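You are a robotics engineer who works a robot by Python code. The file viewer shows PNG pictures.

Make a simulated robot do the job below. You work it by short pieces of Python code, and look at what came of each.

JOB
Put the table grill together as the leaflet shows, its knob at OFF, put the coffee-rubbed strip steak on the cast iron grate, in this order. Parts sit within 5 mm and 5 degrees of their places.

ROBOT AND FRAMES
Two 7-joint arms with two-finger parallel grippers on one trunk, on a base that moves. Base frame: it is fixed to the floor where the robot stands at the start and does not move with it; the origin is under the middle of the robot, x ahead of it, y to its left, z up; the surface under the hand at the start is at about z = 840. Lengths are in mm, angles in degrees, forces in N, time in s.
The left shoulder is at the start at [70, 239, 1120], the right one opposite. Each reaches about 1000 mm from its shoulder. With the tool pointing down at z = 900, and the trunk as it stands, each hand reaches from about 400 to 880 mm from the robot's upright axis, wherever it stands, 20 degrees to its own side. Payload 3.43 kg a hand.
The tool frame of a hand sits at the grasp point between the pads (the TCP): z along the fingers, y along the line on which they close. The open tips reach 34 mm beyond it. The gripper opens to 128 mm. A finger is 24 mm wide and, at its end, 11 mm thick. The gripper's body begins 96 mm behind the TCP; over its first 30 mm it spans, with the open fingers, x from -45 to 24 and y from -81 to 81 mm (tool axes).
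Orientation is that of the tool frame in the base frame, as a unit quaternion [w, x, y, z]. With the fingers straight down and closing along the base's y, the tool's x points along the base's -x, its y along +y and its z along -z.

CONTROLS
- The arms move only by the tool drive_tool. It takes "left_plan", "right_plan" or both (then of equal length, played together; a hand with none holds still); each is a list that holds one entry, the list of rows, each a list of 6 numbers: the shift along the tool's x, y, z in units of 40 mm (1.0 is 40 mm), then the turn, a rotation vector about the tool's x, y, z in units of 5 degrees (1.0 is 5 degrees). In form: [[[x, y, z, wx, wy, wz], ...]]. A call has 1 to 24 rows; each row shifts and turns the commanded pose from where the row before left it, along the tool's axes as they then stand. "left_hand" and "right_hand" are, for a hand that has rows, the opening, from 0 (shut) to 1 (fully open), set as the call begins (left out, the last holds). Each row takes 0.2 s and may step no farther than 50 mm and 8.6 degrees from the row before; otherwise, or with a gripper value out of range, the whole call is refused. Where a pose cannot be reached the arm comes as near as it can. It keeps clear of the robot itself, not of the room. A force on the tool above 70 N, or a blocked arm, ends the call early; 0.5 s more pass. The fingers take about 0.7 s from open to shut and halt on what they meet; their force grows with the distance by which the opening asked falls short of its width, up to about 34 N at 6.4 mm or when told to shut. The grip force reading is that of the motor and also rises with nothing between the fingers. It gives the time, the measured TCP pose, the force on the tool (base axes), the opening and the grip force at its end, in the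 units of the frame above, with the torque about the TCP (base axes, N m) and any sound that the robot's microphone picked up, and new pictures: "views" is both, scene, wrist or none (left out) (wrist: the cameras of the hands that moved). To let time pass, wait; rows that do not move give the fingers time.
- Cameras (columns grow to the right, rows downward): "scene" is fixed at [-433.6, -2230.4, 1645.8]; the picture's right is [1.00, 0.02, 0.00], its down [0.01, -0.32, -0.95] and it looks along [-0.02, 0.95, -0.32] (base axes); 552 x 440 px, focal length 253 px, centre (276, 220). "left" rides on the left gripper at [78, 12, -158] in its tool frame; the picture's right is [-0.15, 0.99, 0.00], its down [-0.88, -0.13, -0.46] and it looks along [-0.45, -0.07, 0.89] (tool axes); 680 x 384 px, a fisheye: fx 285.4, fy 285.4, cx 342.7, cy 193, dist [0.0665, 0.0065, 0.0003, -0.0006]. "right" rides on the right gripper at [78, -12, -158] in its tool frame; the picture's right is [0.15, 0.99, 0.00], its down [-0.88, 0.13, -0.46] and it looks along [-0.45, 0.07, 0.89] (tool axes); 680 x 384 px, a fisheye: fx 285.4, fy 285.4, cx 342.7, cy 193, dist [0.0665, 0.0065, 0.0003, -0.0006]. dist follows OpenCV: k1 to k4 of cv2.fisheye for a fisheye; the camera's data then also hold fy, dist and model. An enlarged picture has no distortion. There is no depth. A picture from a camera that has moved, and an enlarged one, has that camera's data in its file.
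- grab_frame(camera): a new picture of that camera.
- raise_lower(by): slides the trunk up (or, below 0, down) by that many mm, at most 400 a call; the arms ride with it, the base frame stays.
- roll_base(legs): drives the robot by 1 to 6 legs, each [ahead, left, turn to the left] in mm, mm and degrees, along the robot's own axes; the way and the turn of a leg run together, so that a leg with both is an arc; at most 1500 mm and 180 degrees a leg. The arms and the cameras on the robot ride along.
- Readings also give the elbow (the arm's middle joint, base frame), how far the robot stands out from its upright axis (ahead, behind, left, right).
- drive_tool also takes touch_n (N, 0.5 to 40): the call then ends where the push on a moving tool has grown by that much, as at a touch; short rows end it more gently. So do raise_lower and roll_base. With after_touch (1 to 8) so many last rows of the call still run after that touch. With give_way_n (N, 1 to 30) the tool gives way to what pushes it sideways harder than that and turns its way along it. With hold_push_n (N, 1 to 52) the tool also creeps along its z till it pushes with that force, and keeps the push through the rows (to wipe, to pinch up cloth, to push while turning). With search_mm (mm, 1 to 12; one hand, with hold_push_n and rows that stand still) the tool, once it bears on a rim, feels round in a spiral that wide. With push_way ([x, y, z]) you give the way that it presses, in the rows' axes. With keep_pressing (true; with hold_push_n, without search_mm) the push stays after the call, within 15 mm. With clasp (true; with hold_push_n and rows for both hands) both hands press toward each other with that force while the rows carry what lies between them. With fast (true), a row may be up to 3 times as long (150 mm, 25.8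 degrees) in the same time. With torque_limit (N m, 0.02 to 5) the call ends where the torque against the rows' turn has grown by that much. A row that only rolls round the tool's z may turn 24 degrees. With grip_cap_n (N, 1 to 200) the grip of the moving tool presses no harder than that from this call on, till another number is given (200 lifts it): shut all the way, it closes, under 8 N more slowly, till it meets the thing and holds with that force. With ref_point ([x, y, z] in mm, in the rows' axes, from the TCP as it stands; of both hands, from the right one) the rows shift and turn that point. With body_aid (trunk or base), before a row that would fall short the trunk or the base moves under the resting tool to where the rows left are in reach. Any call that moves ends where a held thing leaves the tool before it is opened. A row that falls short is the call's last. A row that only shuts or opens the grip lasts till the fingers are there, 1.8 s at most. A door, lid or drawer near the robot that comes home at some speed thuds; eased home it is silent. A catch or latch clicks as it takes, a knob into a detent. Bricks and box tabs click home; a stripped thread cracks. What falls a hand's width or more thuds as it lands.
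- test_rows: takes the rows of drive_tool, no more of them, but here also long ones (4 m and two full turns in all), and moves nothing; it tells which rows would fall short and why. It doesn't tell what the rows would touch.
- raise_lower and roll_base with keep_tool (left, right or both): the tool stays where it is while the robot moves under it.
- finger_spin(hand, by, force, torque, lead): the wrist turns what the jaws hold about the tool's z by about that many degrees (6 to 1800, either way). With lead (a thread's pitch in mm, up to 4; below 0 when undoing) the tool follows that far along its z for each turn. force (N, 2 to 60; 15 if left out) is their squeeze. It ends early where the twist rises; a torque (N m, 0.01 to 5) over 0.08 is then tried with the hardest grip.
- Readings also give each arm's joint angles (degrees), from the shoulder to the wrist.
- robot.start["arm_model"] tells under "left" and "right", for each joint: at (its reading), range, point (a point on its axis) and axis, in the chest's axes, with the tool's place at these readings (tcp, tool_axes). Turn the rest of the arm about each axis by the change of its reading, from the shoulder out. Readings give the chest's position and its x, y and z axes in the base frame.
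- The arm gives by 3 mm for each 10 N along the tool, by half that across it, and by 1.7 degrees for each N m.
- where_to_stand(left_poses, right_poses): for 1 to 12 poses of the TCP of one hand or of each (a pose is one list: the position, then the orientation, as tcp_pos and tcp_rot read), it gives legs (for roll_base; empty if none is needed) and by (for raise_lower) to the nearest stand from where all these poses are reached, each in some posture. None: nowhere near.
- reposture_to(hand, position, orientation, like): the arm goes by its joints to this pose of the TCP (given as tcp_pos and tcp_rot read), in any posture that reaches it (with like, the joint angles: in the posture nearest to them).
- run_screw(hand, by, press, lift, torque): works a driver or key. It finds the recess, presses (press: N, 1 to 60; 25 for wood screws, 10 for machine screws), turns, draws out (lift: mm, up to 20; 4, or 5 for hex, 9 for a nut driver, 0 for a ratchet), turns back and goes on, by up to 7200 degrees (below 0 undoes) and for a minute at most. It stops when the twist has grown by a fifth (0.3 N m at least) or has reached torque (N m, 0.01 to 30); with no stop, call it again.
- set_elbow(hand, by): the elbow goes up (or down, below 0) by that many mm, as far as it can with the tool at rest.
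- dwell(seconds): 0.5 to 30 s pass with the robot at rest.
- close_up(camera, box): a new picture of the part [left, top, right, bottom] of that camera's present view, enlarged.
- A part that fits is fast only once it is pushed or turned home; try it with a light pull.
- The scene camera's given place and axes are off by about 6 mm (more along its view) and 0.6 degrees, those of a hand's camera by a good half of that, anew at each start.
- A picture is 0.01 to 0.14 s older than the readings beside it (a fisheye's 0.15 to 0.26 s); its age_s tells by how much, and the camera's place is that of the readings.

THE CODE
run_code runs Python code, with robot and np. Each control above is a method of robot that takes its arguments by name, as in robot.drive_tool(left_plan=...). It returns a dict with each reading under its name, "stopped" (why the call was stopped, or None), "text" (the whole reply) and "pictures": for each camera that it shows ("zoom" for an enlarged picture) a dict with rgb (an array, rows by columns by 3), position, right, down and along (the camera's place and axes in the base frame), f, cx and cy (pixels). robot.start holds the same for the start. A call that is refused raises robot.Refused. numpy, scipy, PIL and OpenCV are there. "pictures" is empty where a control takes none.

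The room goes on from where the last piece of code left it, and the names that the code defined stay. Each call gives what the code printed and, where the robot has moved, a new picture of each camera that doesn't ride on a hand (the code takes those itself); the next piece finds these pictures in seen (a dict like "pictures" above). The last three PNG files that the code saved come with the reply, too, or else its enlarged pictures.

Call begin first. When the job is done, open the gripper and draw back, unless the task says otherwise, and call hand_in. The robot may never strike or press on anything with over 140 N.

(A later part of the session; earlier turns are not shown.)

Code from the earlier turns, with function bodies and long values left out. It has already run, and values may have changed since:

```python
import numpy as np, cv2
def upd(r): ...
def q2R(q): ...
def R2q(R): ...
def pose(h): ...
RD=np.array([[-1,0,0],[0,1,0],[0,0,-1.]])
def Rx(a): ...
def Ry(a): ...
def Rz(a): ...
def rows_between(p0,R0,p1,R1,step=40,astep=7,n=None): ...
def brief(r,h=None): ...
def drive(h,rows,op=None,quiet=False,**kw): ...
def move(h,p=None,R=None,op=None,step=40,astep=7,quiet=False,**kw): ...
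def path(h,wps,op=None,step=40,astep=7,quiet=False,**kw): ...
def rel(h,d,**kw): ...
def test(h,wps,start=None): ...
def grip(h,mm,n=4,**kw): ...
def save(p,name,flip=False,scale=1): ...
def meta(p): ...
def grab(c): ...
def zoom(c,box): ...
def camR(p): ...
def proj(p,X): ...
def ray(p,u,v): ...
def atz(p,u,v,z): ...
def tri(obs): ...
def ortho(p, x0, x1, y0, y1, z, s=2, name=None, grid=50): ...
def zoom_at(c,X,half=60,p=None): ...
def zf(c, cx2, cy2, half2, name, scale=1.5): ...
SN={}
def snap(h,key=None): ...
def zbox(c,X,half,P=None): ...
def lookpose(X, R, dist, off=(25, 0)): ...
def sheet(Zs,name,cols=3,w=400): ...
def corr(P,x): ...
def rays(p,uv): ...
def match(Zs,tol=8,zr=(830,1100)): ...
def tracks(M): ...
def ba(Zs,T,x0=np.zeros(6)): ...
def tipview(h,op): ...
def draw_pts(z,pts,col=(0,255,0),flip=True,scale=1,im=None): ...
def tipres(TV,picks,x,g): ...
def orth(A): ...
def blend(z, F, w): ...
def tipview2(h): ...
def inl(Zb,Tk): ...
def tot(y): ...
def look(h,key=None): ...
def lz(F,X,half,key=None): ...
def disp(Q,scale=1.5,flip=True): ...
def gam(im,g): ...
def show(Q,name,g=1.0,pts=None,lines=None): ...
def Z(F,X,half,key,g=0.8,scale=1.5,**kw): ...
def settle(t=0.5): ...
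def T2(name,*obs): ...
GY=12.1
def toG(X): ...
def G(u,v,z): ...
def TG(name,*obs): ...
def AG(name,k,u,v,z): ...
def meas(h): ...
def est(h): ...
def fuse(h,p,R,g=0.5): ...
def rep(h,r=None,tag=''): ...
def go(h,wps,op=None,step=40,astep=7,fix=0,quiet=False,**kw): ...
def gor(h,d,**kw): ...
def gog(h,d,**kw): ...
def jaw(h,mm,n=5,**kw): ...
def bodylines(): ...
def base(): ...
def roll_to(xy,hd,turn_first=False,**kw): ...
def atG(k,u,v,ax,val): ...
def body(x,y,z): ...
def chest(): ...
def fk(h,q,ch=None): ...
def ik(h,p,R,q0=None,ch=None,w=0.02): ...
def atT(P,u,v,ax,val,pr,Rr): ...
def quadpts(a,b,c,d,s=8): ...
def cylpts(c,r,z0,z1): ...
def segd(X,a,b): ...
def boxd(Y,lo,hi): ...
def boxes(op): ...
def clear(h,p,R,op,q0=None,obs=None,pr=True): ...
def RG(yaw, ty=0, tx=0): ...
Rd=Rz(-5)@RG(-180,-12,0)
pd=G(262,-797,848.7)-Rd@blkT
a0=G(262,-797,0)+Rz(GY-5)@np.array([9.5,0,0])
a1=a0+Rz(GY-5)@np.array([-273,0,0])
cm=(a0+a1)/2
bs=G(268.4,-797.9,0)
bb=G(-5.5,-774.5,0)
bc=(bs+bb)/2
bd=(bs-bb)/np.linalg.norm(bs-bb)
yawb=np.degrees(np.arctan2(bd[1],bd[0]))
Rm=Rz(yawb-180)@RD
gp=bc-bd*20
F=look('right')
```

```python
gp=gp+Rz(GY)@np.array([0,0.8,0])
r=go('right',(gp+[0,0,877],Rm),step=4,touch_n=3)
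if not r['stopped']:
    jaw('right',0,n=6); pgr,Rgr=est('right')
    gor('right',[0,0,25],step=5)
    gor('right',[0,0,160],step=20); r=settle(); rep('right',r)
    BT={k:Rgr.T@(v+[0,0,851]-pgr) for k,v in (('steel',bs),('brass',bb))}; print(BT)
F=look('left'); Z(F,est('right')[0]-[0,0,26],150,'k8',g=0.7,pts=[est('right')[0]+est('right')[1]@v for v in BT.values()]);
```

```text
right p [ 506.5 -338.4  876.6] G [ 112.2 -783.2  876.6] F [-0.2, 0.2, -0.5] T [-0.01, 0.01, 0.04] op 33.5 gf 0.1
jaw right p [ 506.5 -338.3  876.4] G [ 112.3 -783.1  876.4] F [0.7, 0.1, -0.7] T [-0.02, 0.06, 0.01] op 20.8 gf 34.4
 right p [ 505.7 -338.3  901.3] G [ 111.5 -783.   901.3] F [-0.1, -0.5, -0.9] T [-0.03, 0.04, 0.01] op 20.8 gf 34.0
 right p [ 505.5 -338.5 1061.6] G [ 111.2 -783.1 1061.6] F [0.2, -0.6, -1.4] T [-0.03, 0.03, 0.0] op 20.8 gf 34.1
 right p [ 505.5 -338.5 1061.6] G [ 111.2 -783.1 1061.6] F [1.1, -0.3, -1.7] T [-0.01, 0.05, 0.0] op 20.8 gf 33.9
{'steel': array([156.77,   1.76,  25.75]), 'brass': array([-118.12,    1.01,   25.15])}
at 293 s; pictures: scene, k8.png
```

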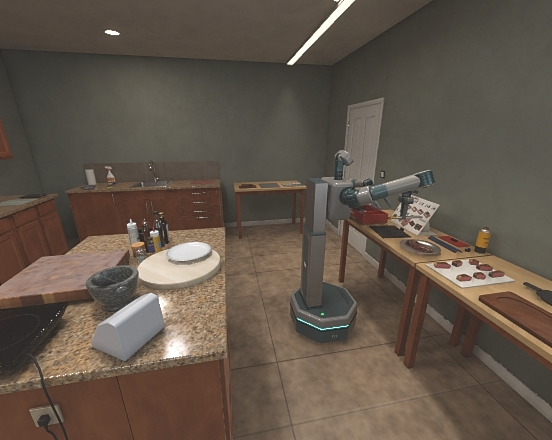

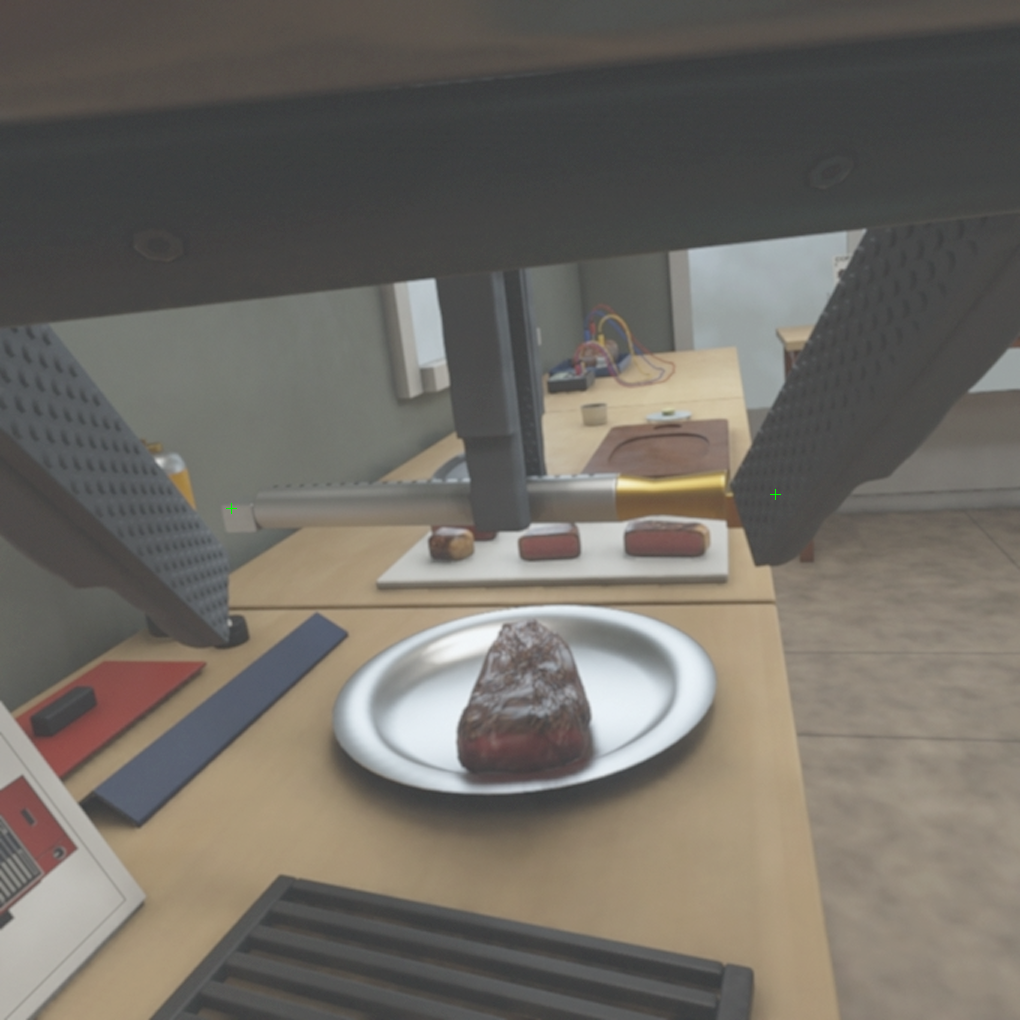

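```python
go('left',(G(60,-250,1200),RG(-30,10,-20)))
go('right',(G(110,-760,1100),RG(-90)),step=20,astep=4)
roll_to(G(-430,-230,0),GY)
Rp=RG(-90); pplace=G(130,-148.3-19.3,890.5+25.5)
clear('right',pplace,Rp,21)
go('right',(pplace+[0,0,100],Rp),step=25,fix=1)
Rl=Rz(GY-25)@Ry(-25)@RD; pl=lookpose(G(130,-40,900),Rl,400,(-30,0)); print(toG(pl)); clear('left',pl,Rl,128)
print(toG(est('left')[0]))
```

```text
left p [ 344.1  172.5 1198.7] G [  60.5 -249.6 1198.7] F [-0.5, -0.4, -0.3] T [0.0, 0.0, -0.02] op 128.1 gf 0.0
 right p [ 499.6 -315.9 1100.2] G [ 110.2 -759.8 1100.2] F [0.9, 0.0, -2.1] T [-0.03, -0.01, 0.0] op 20.8 gf 33.7
base [-141.3   86.2   11.6] G [-432.19 -232.25    0.  ]
 left p [ 262.   553.9 1196.6] G [  60.1  140.5 1196.6] F [0.3, 1.0, -0.5] T [-0.03, 0.0, 0.02] op 128.1 gf 0.1
 right p [ 415.8   64.4 1099.8] G [ 108.  -370.4 1099.8] F [-0.1, 0.1, -2.2] T [-0.03, -0.02, -0.01] op 20.9 gf 34.1
[ 130. -168.  916.] ikerr 0.0 [95, 5, -109, 91, -85, 71, -6] {'leaf': ('body', 229), 'strut': ('upper', 394), 'can': ('upper', 706), 'grill': ('body', 99), 'plate': ('upper', 474), 'wall': ('body', 434), 'table': ('tip+', np.float64(42.0))}
 right p [ 395.2  267.9 1016.6] G [ 130.5 -167.1 1016.6] F [-0.2, -0.4, -2.0] T [-0.03, -0.01, -0.01] op 20.9 gf 33.7
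[  76.74  -15.16 1139.61]
[  77.  -15. 1140.] ikerr 0.0 [93, 56, -69, 134, -92, 91, -127] {'leaf': ('tip-', 429), 'strut': ('tip-', 659), 'can': ('tip-', 1065), 'grill': ('tip+', 173), 'plate': ('tip-', 786), 'wall': ('tip+', 499), 'table': ('tip+', np.float64(263.7))}
[  60.15  140.5  1196.55]
at 307 s; pictures: scene
```

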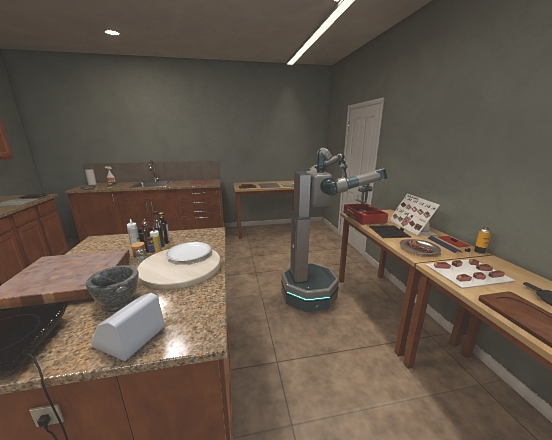

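```python
go('right',(pplace+[0,0,62],Rp),step=10,fix=1)
Rl=Rz(GY-15)@Ry(-22)@RD; pl=lookpose(G(130,-40,900),Rl,430,(-10,0))+Rz(GY)@np.array([-40,25,0]); print(toG(pl)); clear('left',pl,Rl,128)
go('left',(pl,Rl),step=25); settle()
F=look('left'); p,R=est('right')
Z(F,G(130,-148,910),130,'m1',g=0.7,lines=bodylines(),pts=[p+R@v for v in BT.values()]);Z(F,G(130,-25,920),40,'m1l',g=0.7);Z(F,G(130,-275,920),40,'m1r',g=0.7);
```

```text
right p [394.8 267.3 977.5] G [ 129.9 -167.6  977.5] F [0.3, 0.1, -1.3] T [-0.06, -0.02, 0.02] op 20.9 gf 33.6
[  52.48   -4.95 1177.67]
[  52.   -5. 1178.] ikerr 0.0 [101, 54, -69, 134, -85, 98, -115] {'leaf': ('tip-', 459), 'strut': ('tip-', 681), 'can': ('tip-', 1083), 'grill': ('tip-', 209), 'plate': ('tip-', 809), 'wall': ('tip+', 535), 'table': ('tip+', np.float64(301.6))}
 left p [ 285.   409.5 1178. ] G [  52.4   -5.5 1178. ] F [-0.5, 0.0, 0.6] T [-0.01, -0.01, 0.0] op 128.1 gf 0.1
at 310 s; pictures: scene, m1.png, m1l.png, m1r.png
```

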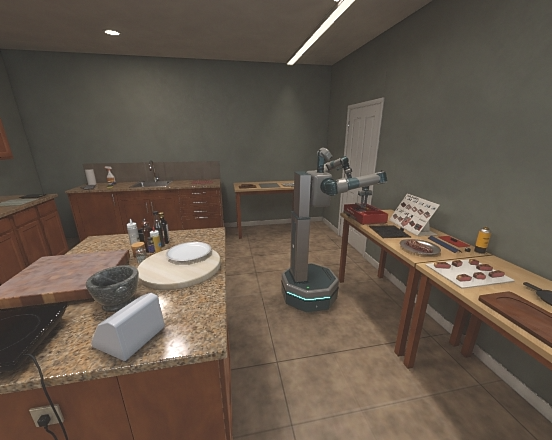

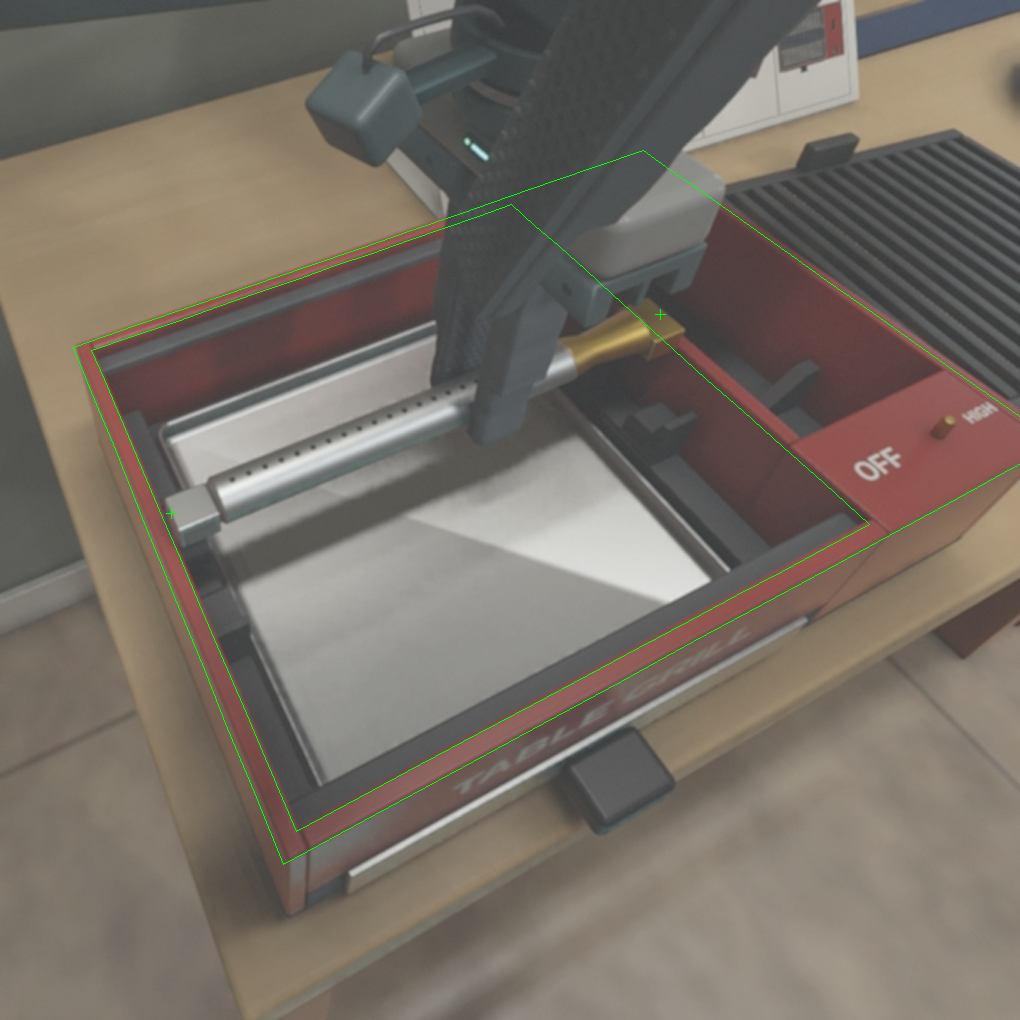

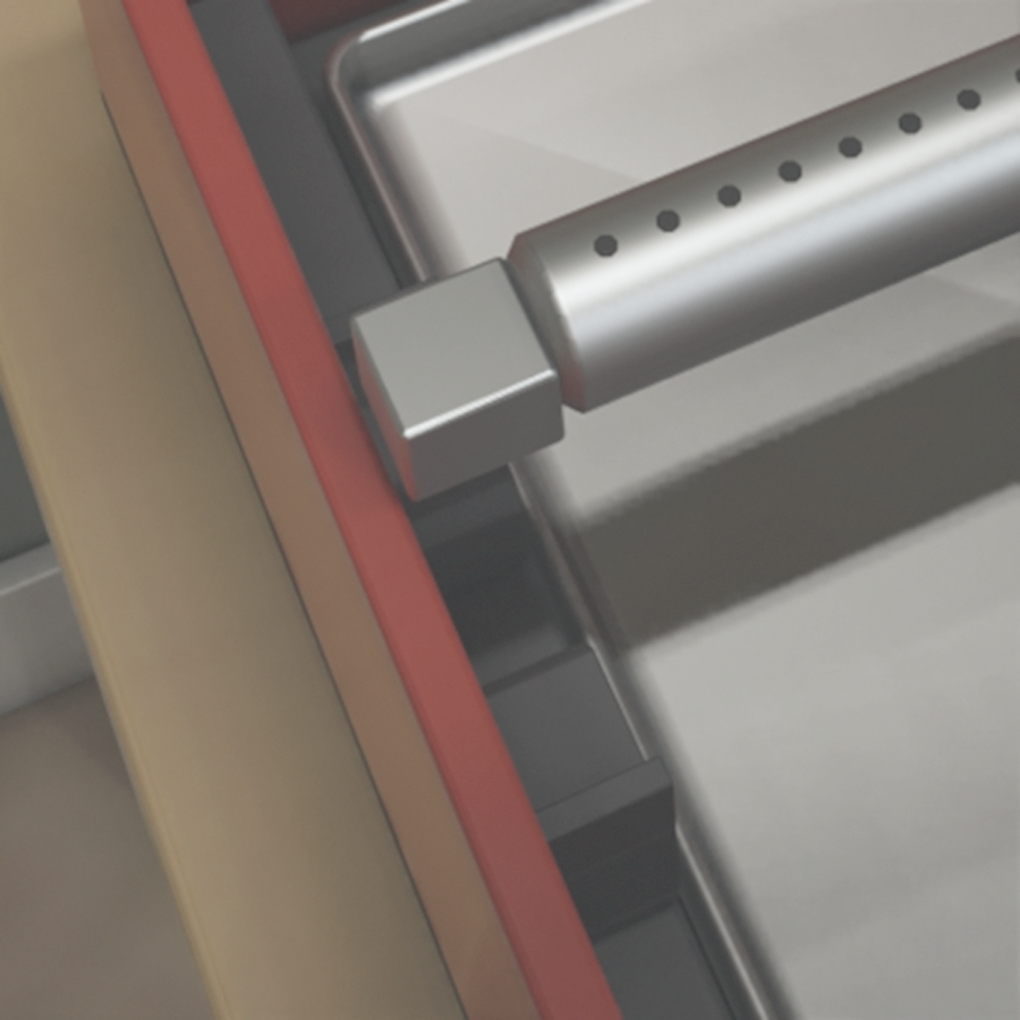

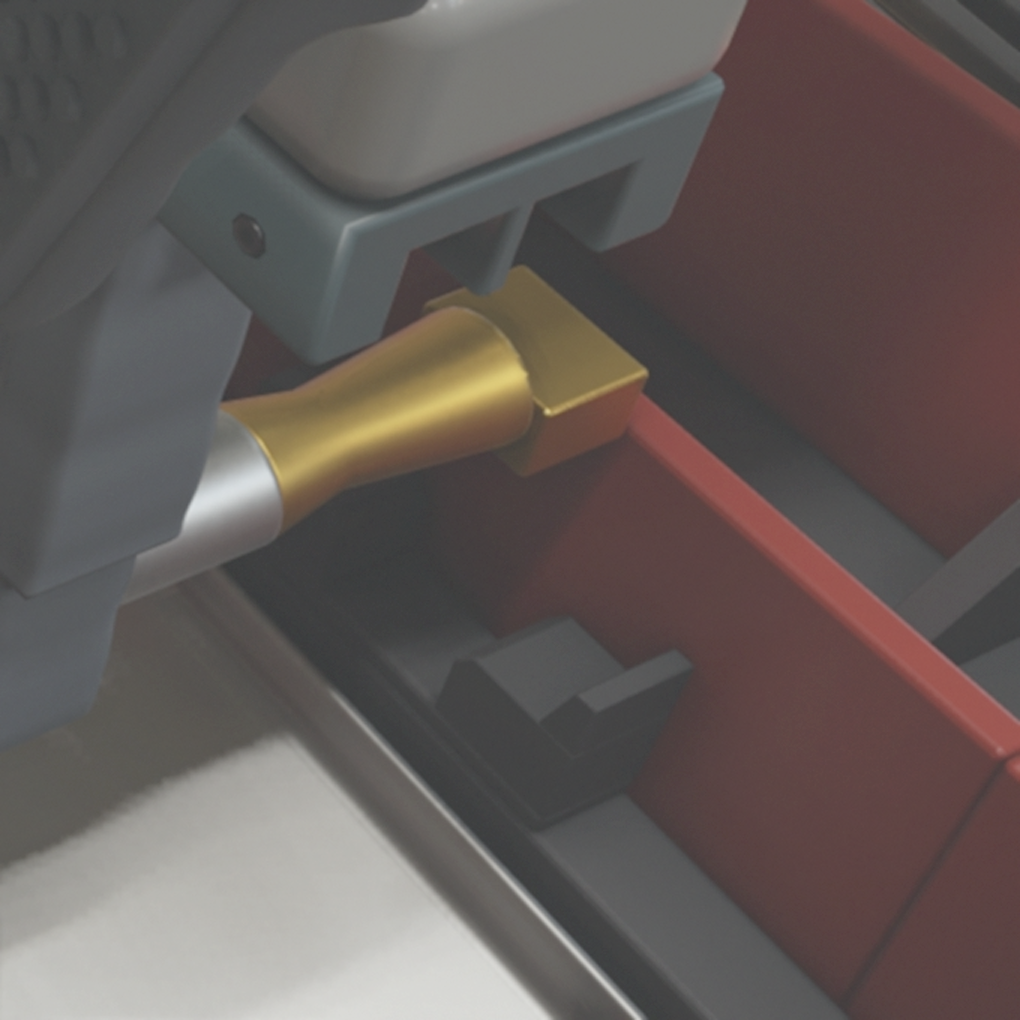

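```python
zt=955.5
for u,v in [(351,317),(501,257),(556,372),(406,437)]: AG('steel top','m1l',u,v,zt)
AG('steel bottom','m1l',414,502,zt-15)
for u,v in [(185,0),(410,515),(620,1015)]: AG('wall inner','m1l',u,v,936)
AG('ledge front notch-side','m1l',592,650,896);AG('ear top back','m1l',657,757,908)
for u,v in [(523,265),(648,373),(548,414)]: AG('brass top','m1r',u,v,zt)
for u,v in [(630,428),(1000,757)]: AG('divider left','m1r',u,v,936)
AG('R ledge front notch-side','m1r',473,660,896);AG('R ear top back','m1r',577,697,908)
Fr=look('right'); Z(Fr,G(130,-230,930),90,'m2',g=0.7,lines=[[G(130,-60,963),G(130,-288,963)],[G(130,-60,936),G(130,-300,936)]]);
```

```text
steel top [138.5 -10.  955.5]
steel top [138.4 -29.2 955.5]
steel top [121.7 -29.2 955.5]
steel top [121.4 -10.3 955.5]
steel bottom [121.7 -10.1 940.5]
wall inner [205.8  -9.1 936. ]
wall inner [122.8  -9.7 936. ]
wall inner [ 61.1  -9.3 936. ]
ledge front notch-side [117.5 -29.  896. ]
ear top back [ 96.4 -28.8 908. ]
brass top [ 141.7 -285.5  955.5]
brass top [ 116.4 -285.5  955.5]
brass top [ 116.5 -266.5  955.5]
divider left [ 119.7 -292.8  936. ]
divider left [  52.2 -292.6  936. ]
R ledge front notch-side [ 114.3 -270.2  896. ]
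R ear top back [  96.6 -270.2  908. ]
at 310 s; pictures: m2.png
```

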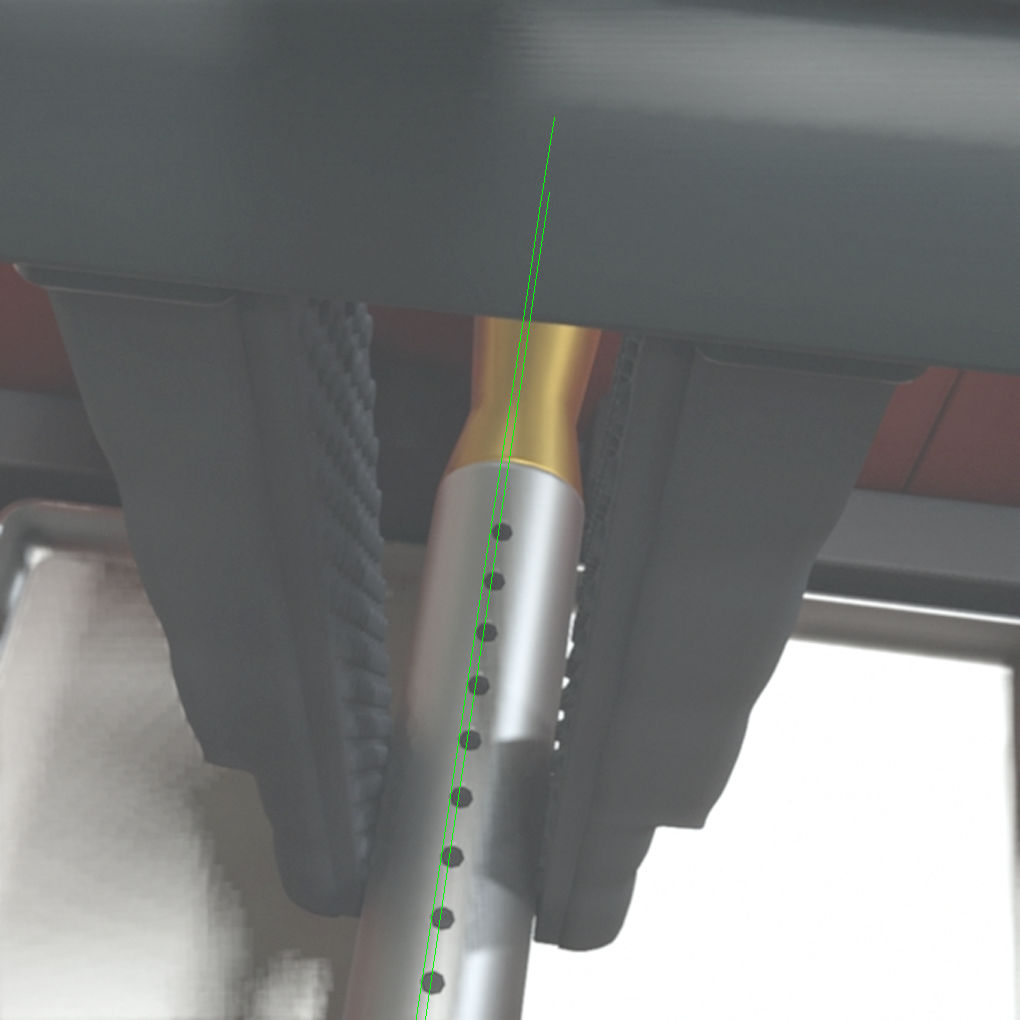

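```python
gog('right',[1,-1.8,0])
p,R=est('right')
r=go('right',(np.r_[p[:2],940],Rp),step=4,touch_n=3)
if not r['stopped']:
    r=go('right',(np.r_[p[:2],912],Rp),step=1.5,touch_n=3)
settle()
F=look('left'); Z(F,G(130,-25,895),30,'m3l',g=0.6);Z(F,G(130,-275,895),30,'m3r',g=0.6);
```

```text
right p [396.4 265.5 977.4] G [ 131.1 -169.7  977.4] F [0.7, -0.7, -1.7] T [-0.03, 0.02, -0.01] op 20.9 gf 34.3
 right p [396.3 264.8 940.1] G [ 130.9 -170.3  940.1] F [0.6, -0.7, -0.9] T [-0.04, -0.01, 0.03] op 20.9 gf 34.3
 right p [395.4 264.6 917.1] G [ 129.9 -170.3  917.1] F [0.6, -0.4, -0.2] T [0.04, -0.03, 0.0] op 20.9 gf 34.0
   STOPPED: stopped in row 18 (right hand): the force on the tool changed by as much as was asked; the commanded pose now lies on the row's line, as far along as the tool got
   >> stopped in row 18 (right hand): the force on the tool changed by as much as was asked; the commanded pose now lies on the row's line, as far along as the tool got
at 318 s; pictures: scene, m3l.png, m3r.png
```

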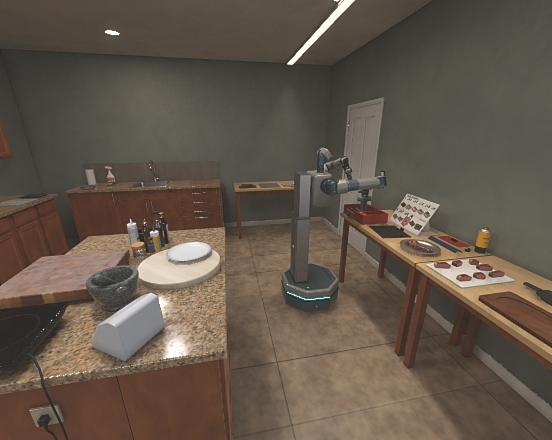

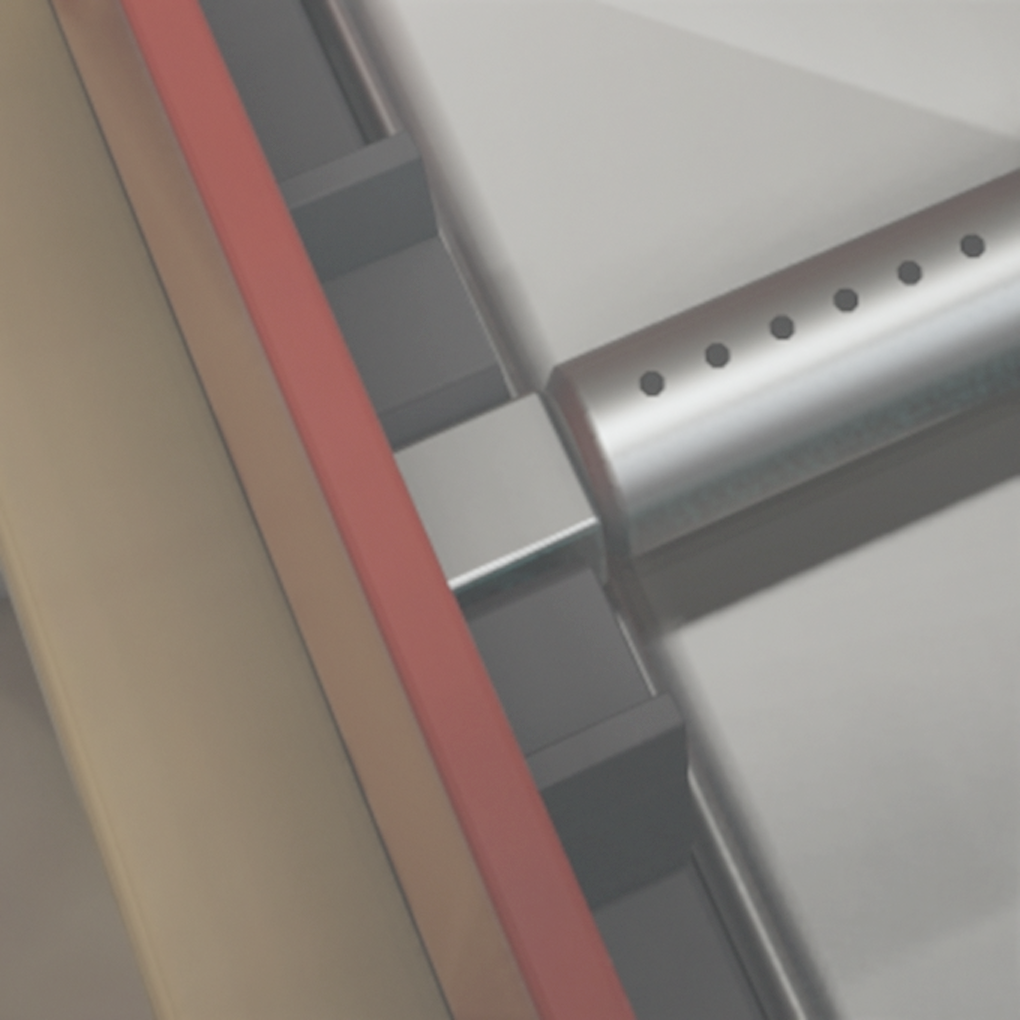

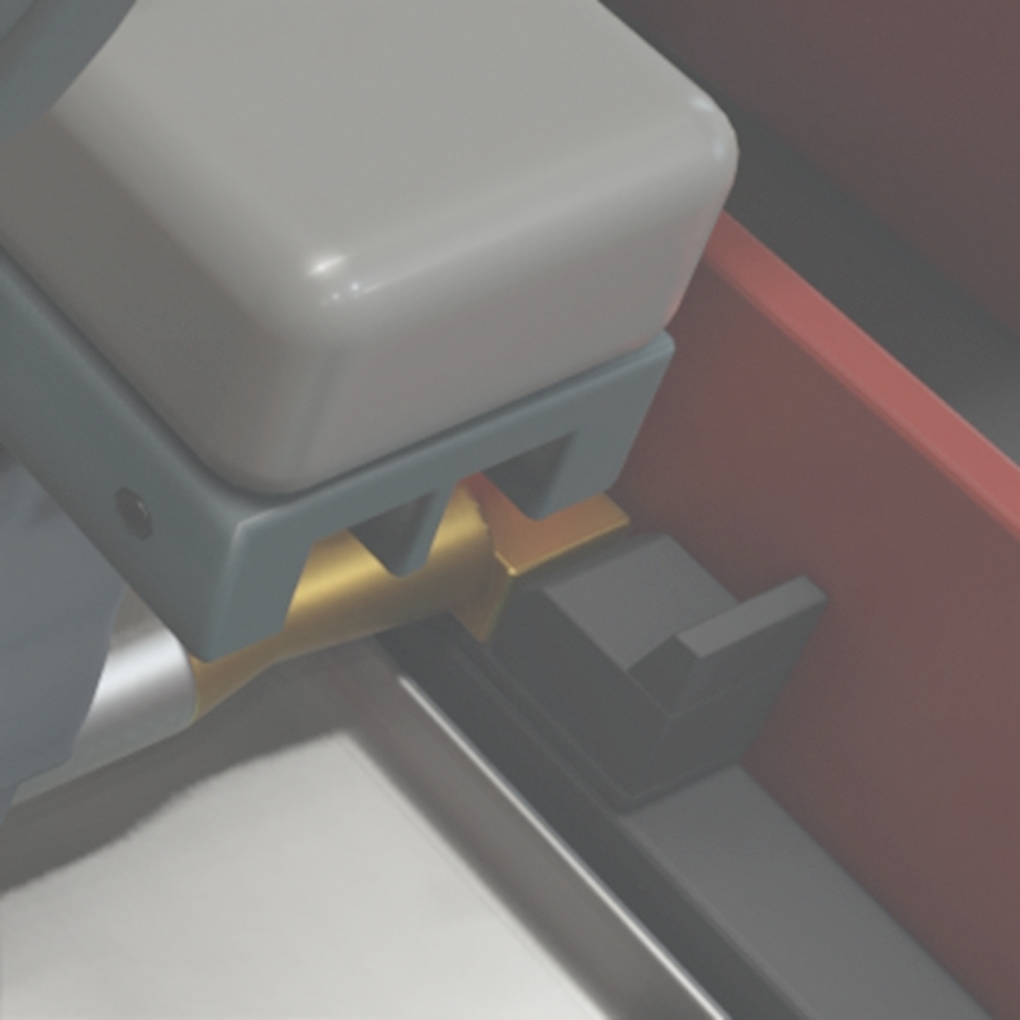

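```python
jaw('right',45,n=4)
gor('right',[0,0,70],step=12)
go('right',(G(130,-330,1100),RG(-90)),op=100,step=25)
go('right',(G(100,-420,1150),RG(-20,10,0)),op=128,step=25); settle()
F=look('left'); Z(F,G(130,-148,900),110,'m4',g=0.7);Z(F,G(130,-275,895),30,'m4r',g=0.6)
F=look('right'); Z(F,G(130,-25,895),30,'m4l',g=0.6);
```

```text
jaw right p [395.6 264.4 917.1] G [ 130.1 -170.6  917.1] F [-0.9, -0.5, -0.6] T [0.0, 0.0, 0.02] op 45.1 gf 0.1
 right p [395.6 264.9 987.6] G [ 130.2 -170.   987.6] F [0.2, 0.4, -0.1] T [-0.02, -0.03, -0.04] op 45.1 gf 0.0
 right p [ 429.1  107.8 1100.3] G [ 130.1 -330.7 1100.3] F [-0.8, -0.5, 0.4] T [0.03, -0.03, 0.01] op 99.6 gf 0.0
 right p [ 418.6   12.9 1150.4] G [  99.9 -421.3 1150.4] F [-0.4, 0.3, -0.6] T [0.0, -0.02, -0.01] op 127.7 gf 0.1
at 326 s; pictures: scene, m4.png, m4r.png, m4l.png
```

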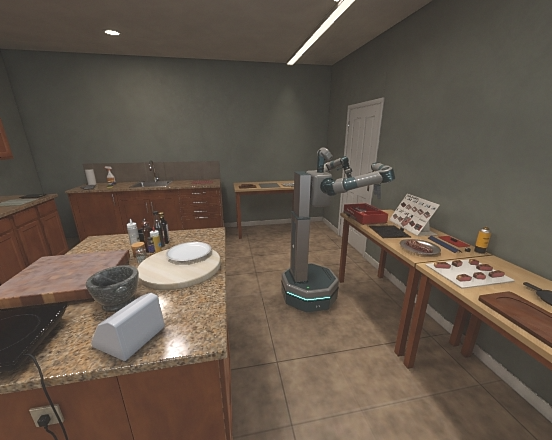

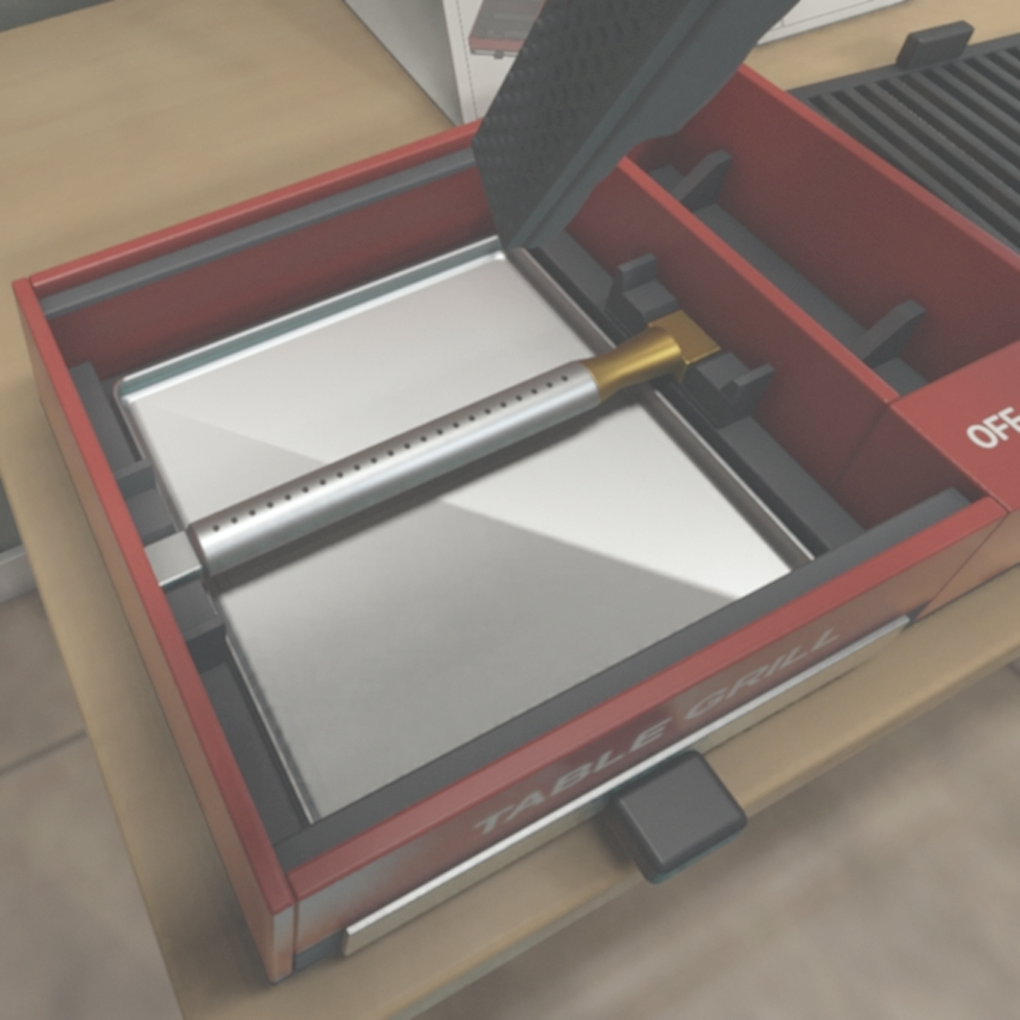

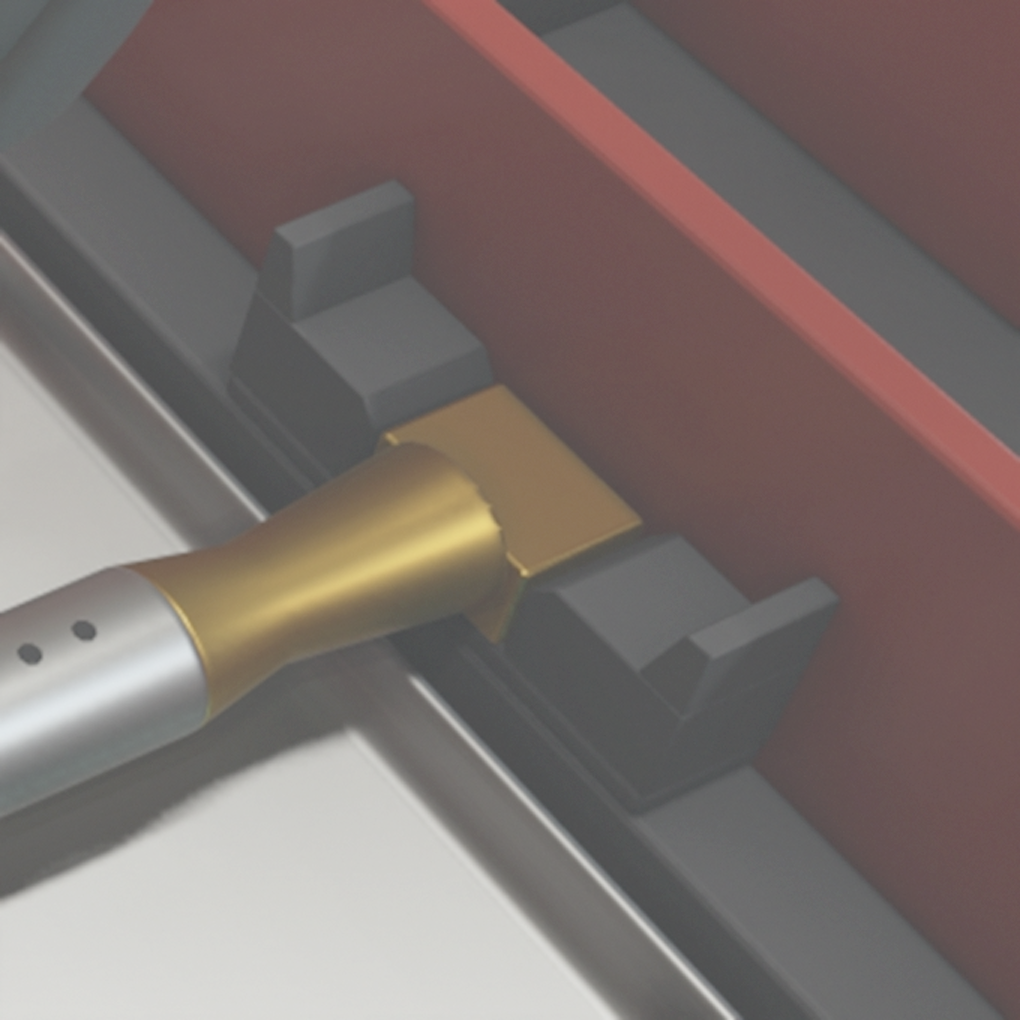

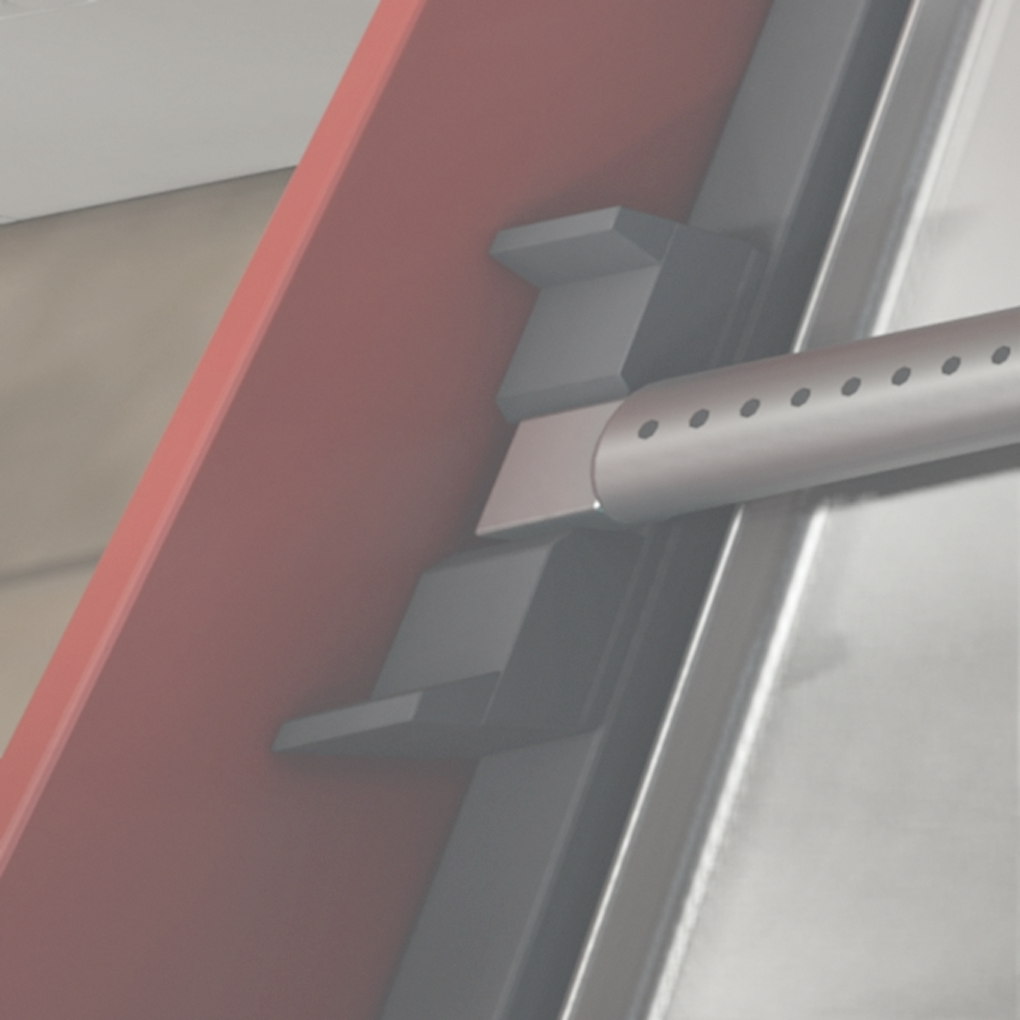

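```python
go('left',(G(50,0,1220),RG(0,10,0)))
go('right',(G(100,-450,1200),RG(-30,0,0)))
roll_to(G(-320,-700,0),GY)
R=RG(-90,0,0); go('right',(G(380,-900,1130),R),step=30); settle()
F=look('right','n1'); show(disp(F,2),'r.png')
Z(F,G(393,-925,850),125,'n1z',g=0.7);
```

```text
left p [ 282.1  413.2 1220. ] G [  50.4   -1.2 1220. ] F [0.2, 0.4, 0.2] T [0.04, 0.01, 0.02] op 128.1 gf 0.1
 right p [ 425.5  -14.8 1200.4] G [ 100.9 -449.8 1200.4] F [0.3, 0.2, -0.3] T [-0.03, 0.01, -0.01] op 127.7 gf 0.1
base [  68.8 -359.5   11.2] G [-320.18 -712.09    0.  ]
 left p [ 494.1  -34.8 1219.9] G [ 163.7 -483.7 1219.9] F [-0.7, -0.3, 0.3] T [0.02, 0.01, 0.01] op 128.1 gf 0.1
 right p [ 633.4 -463.5 1199.9] G [ 210.1 -932.1 1199.9] F [0.6, 0.1, 0.0] T [0.01, 0.03, -0.02] op 127.7 gf 0.0
 right p [ 792.6 -396.1 1130.4] G [ 379.9 -899.6 1130.4] F [0.7, -0.2, 0.2] T [0.0, 0.02, -0.01] op 127.7 gf 0.1
at 335 s; pictures: scene, r.png, n1z.png
```

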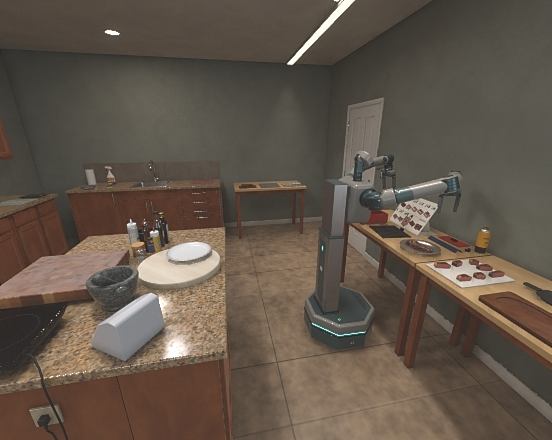

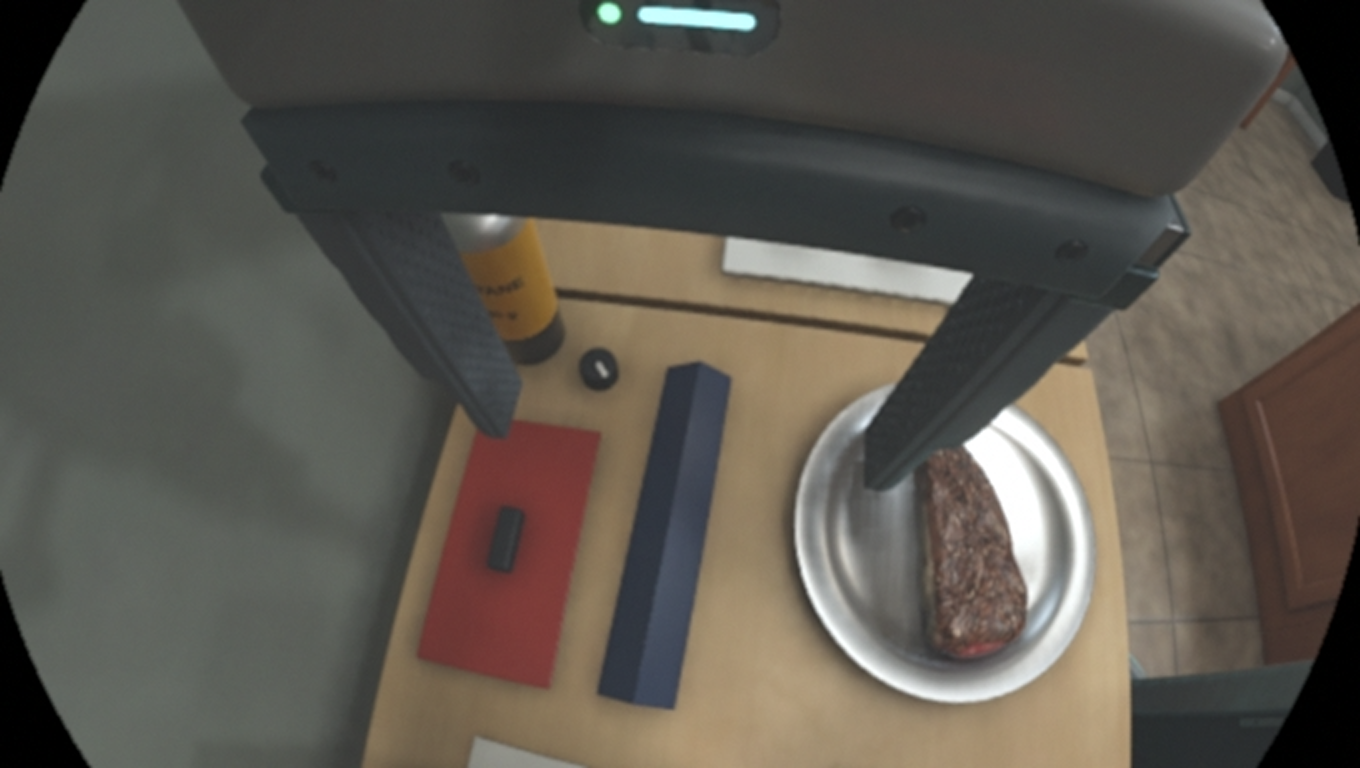

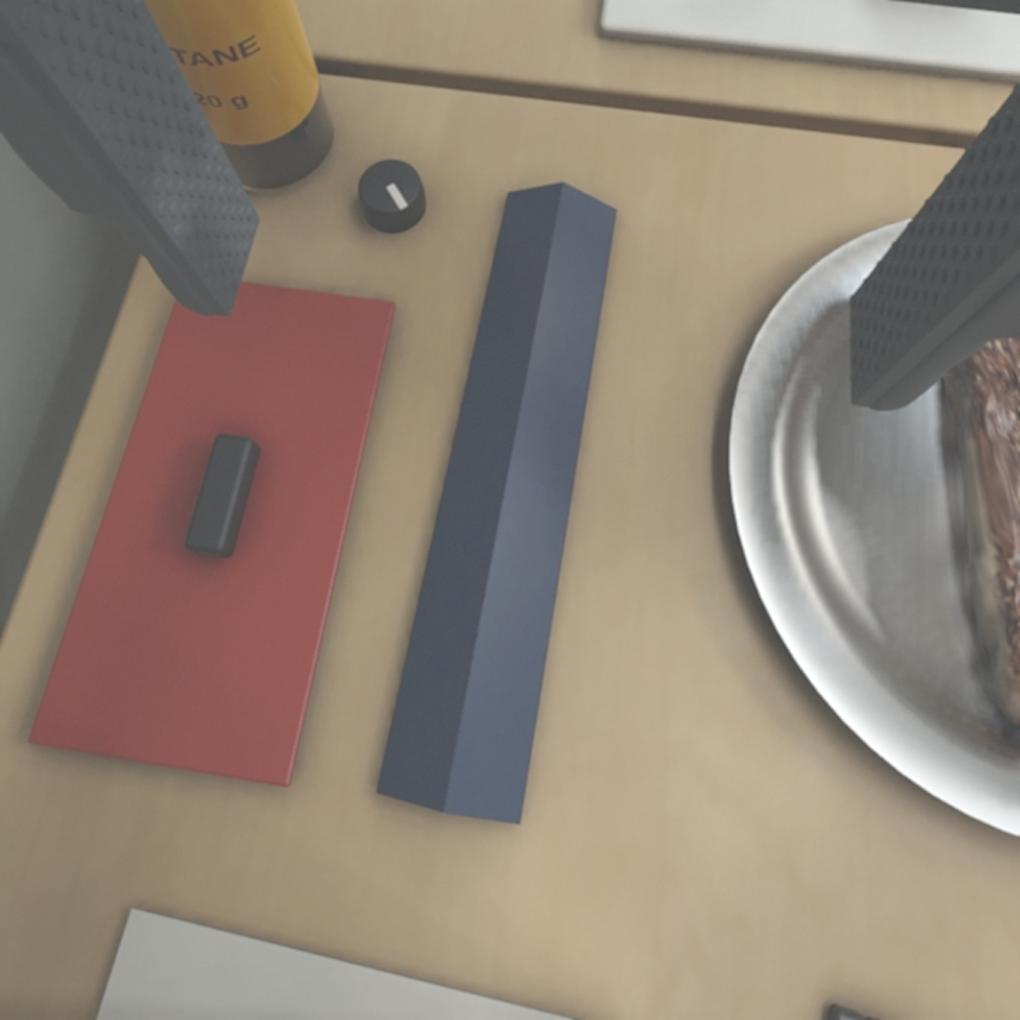

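```python
tc=[atz(SN['n1z'],u,v,842) for u,v in [(377,793),(520,824),(616,210),(508,193)]]
for c in tc: print(toG(c))
print(np.linalg.norm(tc[0]-tc[1]),np.linalg.norm(tc[2]-tc[3]),np.linalg.norm(tc[1]-tc[2]),np.linalg.norm(tc[0]-tc[3]))
print('ridge',atG('n1z',562,183,1,toG((tc[2]+tc[3])/2)[1]))
Rl=Rz(GY-45)@Ry(-55)@RD; pl=lookpose(G(398,-788,850),Rl,380,(-50,0)); print(toG(pl)); clear('left',pl,Rl,128); test('left',[(pl,Rl)])
z=zoom('scene',[455,243,479,262]);save(z,'b.png',scale=2)
```

```text
[ 426.75 -788.82  842.  ]
[ 369.27 -786.89  842.  ]
[  359.6  -1063.34   842.  ]
[  417.   -1065.28   842.  ]
57.516403618840634 57.43174610434999 276.61813963191616 276.62706830555084
ridge [  388.8  -1064.31   861.29]
[ 280.77 -670.77 1000.27]
[ 281. -671. 1000.] ikerr 0.0 [73, 44, -85, 128, -145, 52, -127] {'leaf': ('tip+', 41), 'strut': ('tip+', 37), 'can': ('tip-', 408), 'grill': ('cam', 132), 'plate': ('tip-', 152), 'wall': ('tip+', 272), 'table': ('tip+', np.float64(130.9))}
3 rows: every row is in reach
at 335 s; pictures: scene, b.png
```

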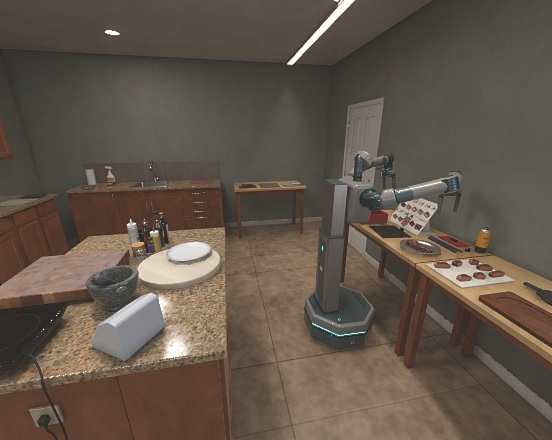

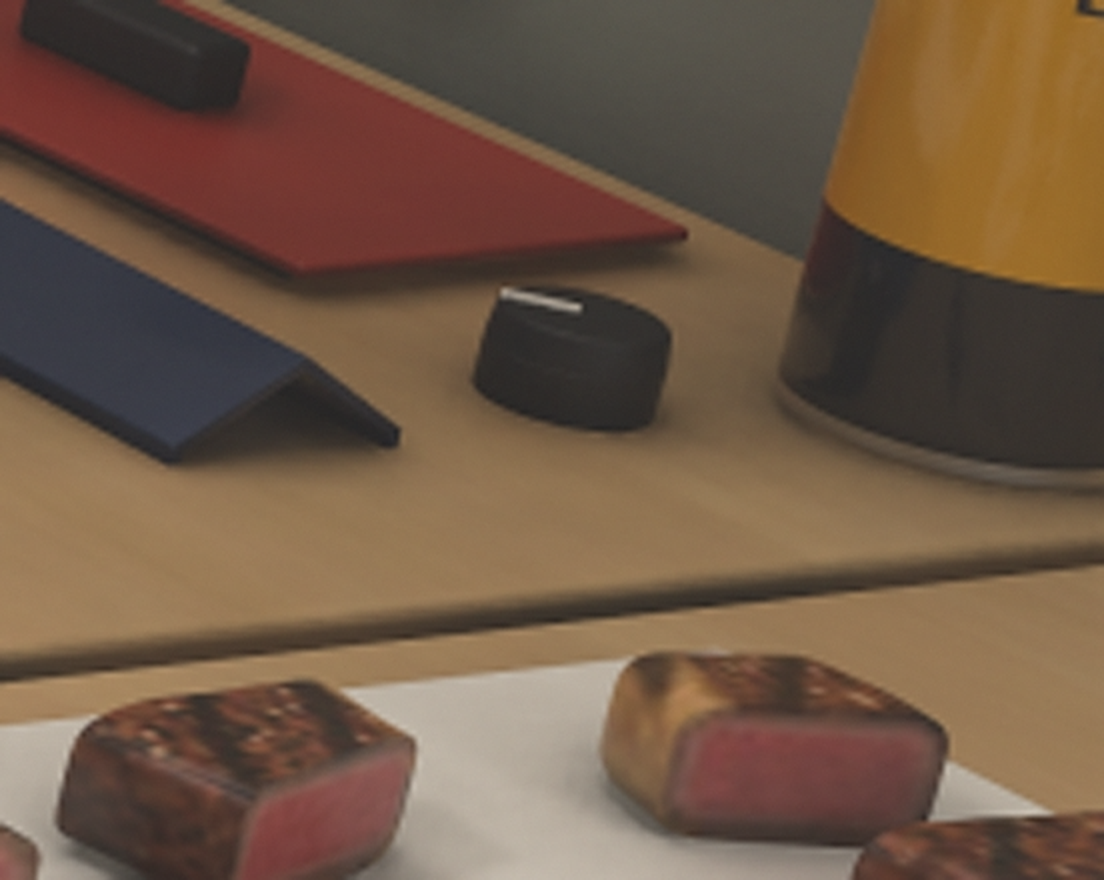

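```python
tcen=np.mean(tc,0); tcen[2]=0; d=(tc[0]+tc[1]-tc[2]-tc[3]); yawt=np.degrees(np.arctan2(d[1],d[0])); print(yawt-GY)
Rt=Rz(yawt-180)@RD
clear('right',tcen+[0,0,875],Rt,72)
go('right',[(tcen+[0,0,1000],Rt),(tcen+[0,0,905],Rt)],op=72,step=20,fix=2); settle()
F=look('right'); Z(F,tcen+[0,0,850],110,'n2',g=0.7,lines=[tc+[tc[0]]]);
```

```text
87.98861597406592
[ 393. -926.  875.] ikerr 0.0 [90, 27, -111, 72, -83, 71, -44] {'leaf': ('cam', 88), 'strut': ('cam', 174), 'can': ('body', 104), 'grill': ('cam', 443), 'plate': ('fing-', 46), 'wall': ('body', 170), 'table': ('tip+', np.float64(1.0))}
 right p [ 810.9 -419.3  905.4] G [ 392.9 -926.1  905.4] F [-0.6, -0.9, 0.2] T [-0.01, 0.0, -0.03] op 71.7 gf 0.0
at 340 s; pictures: scene, n2.png
```

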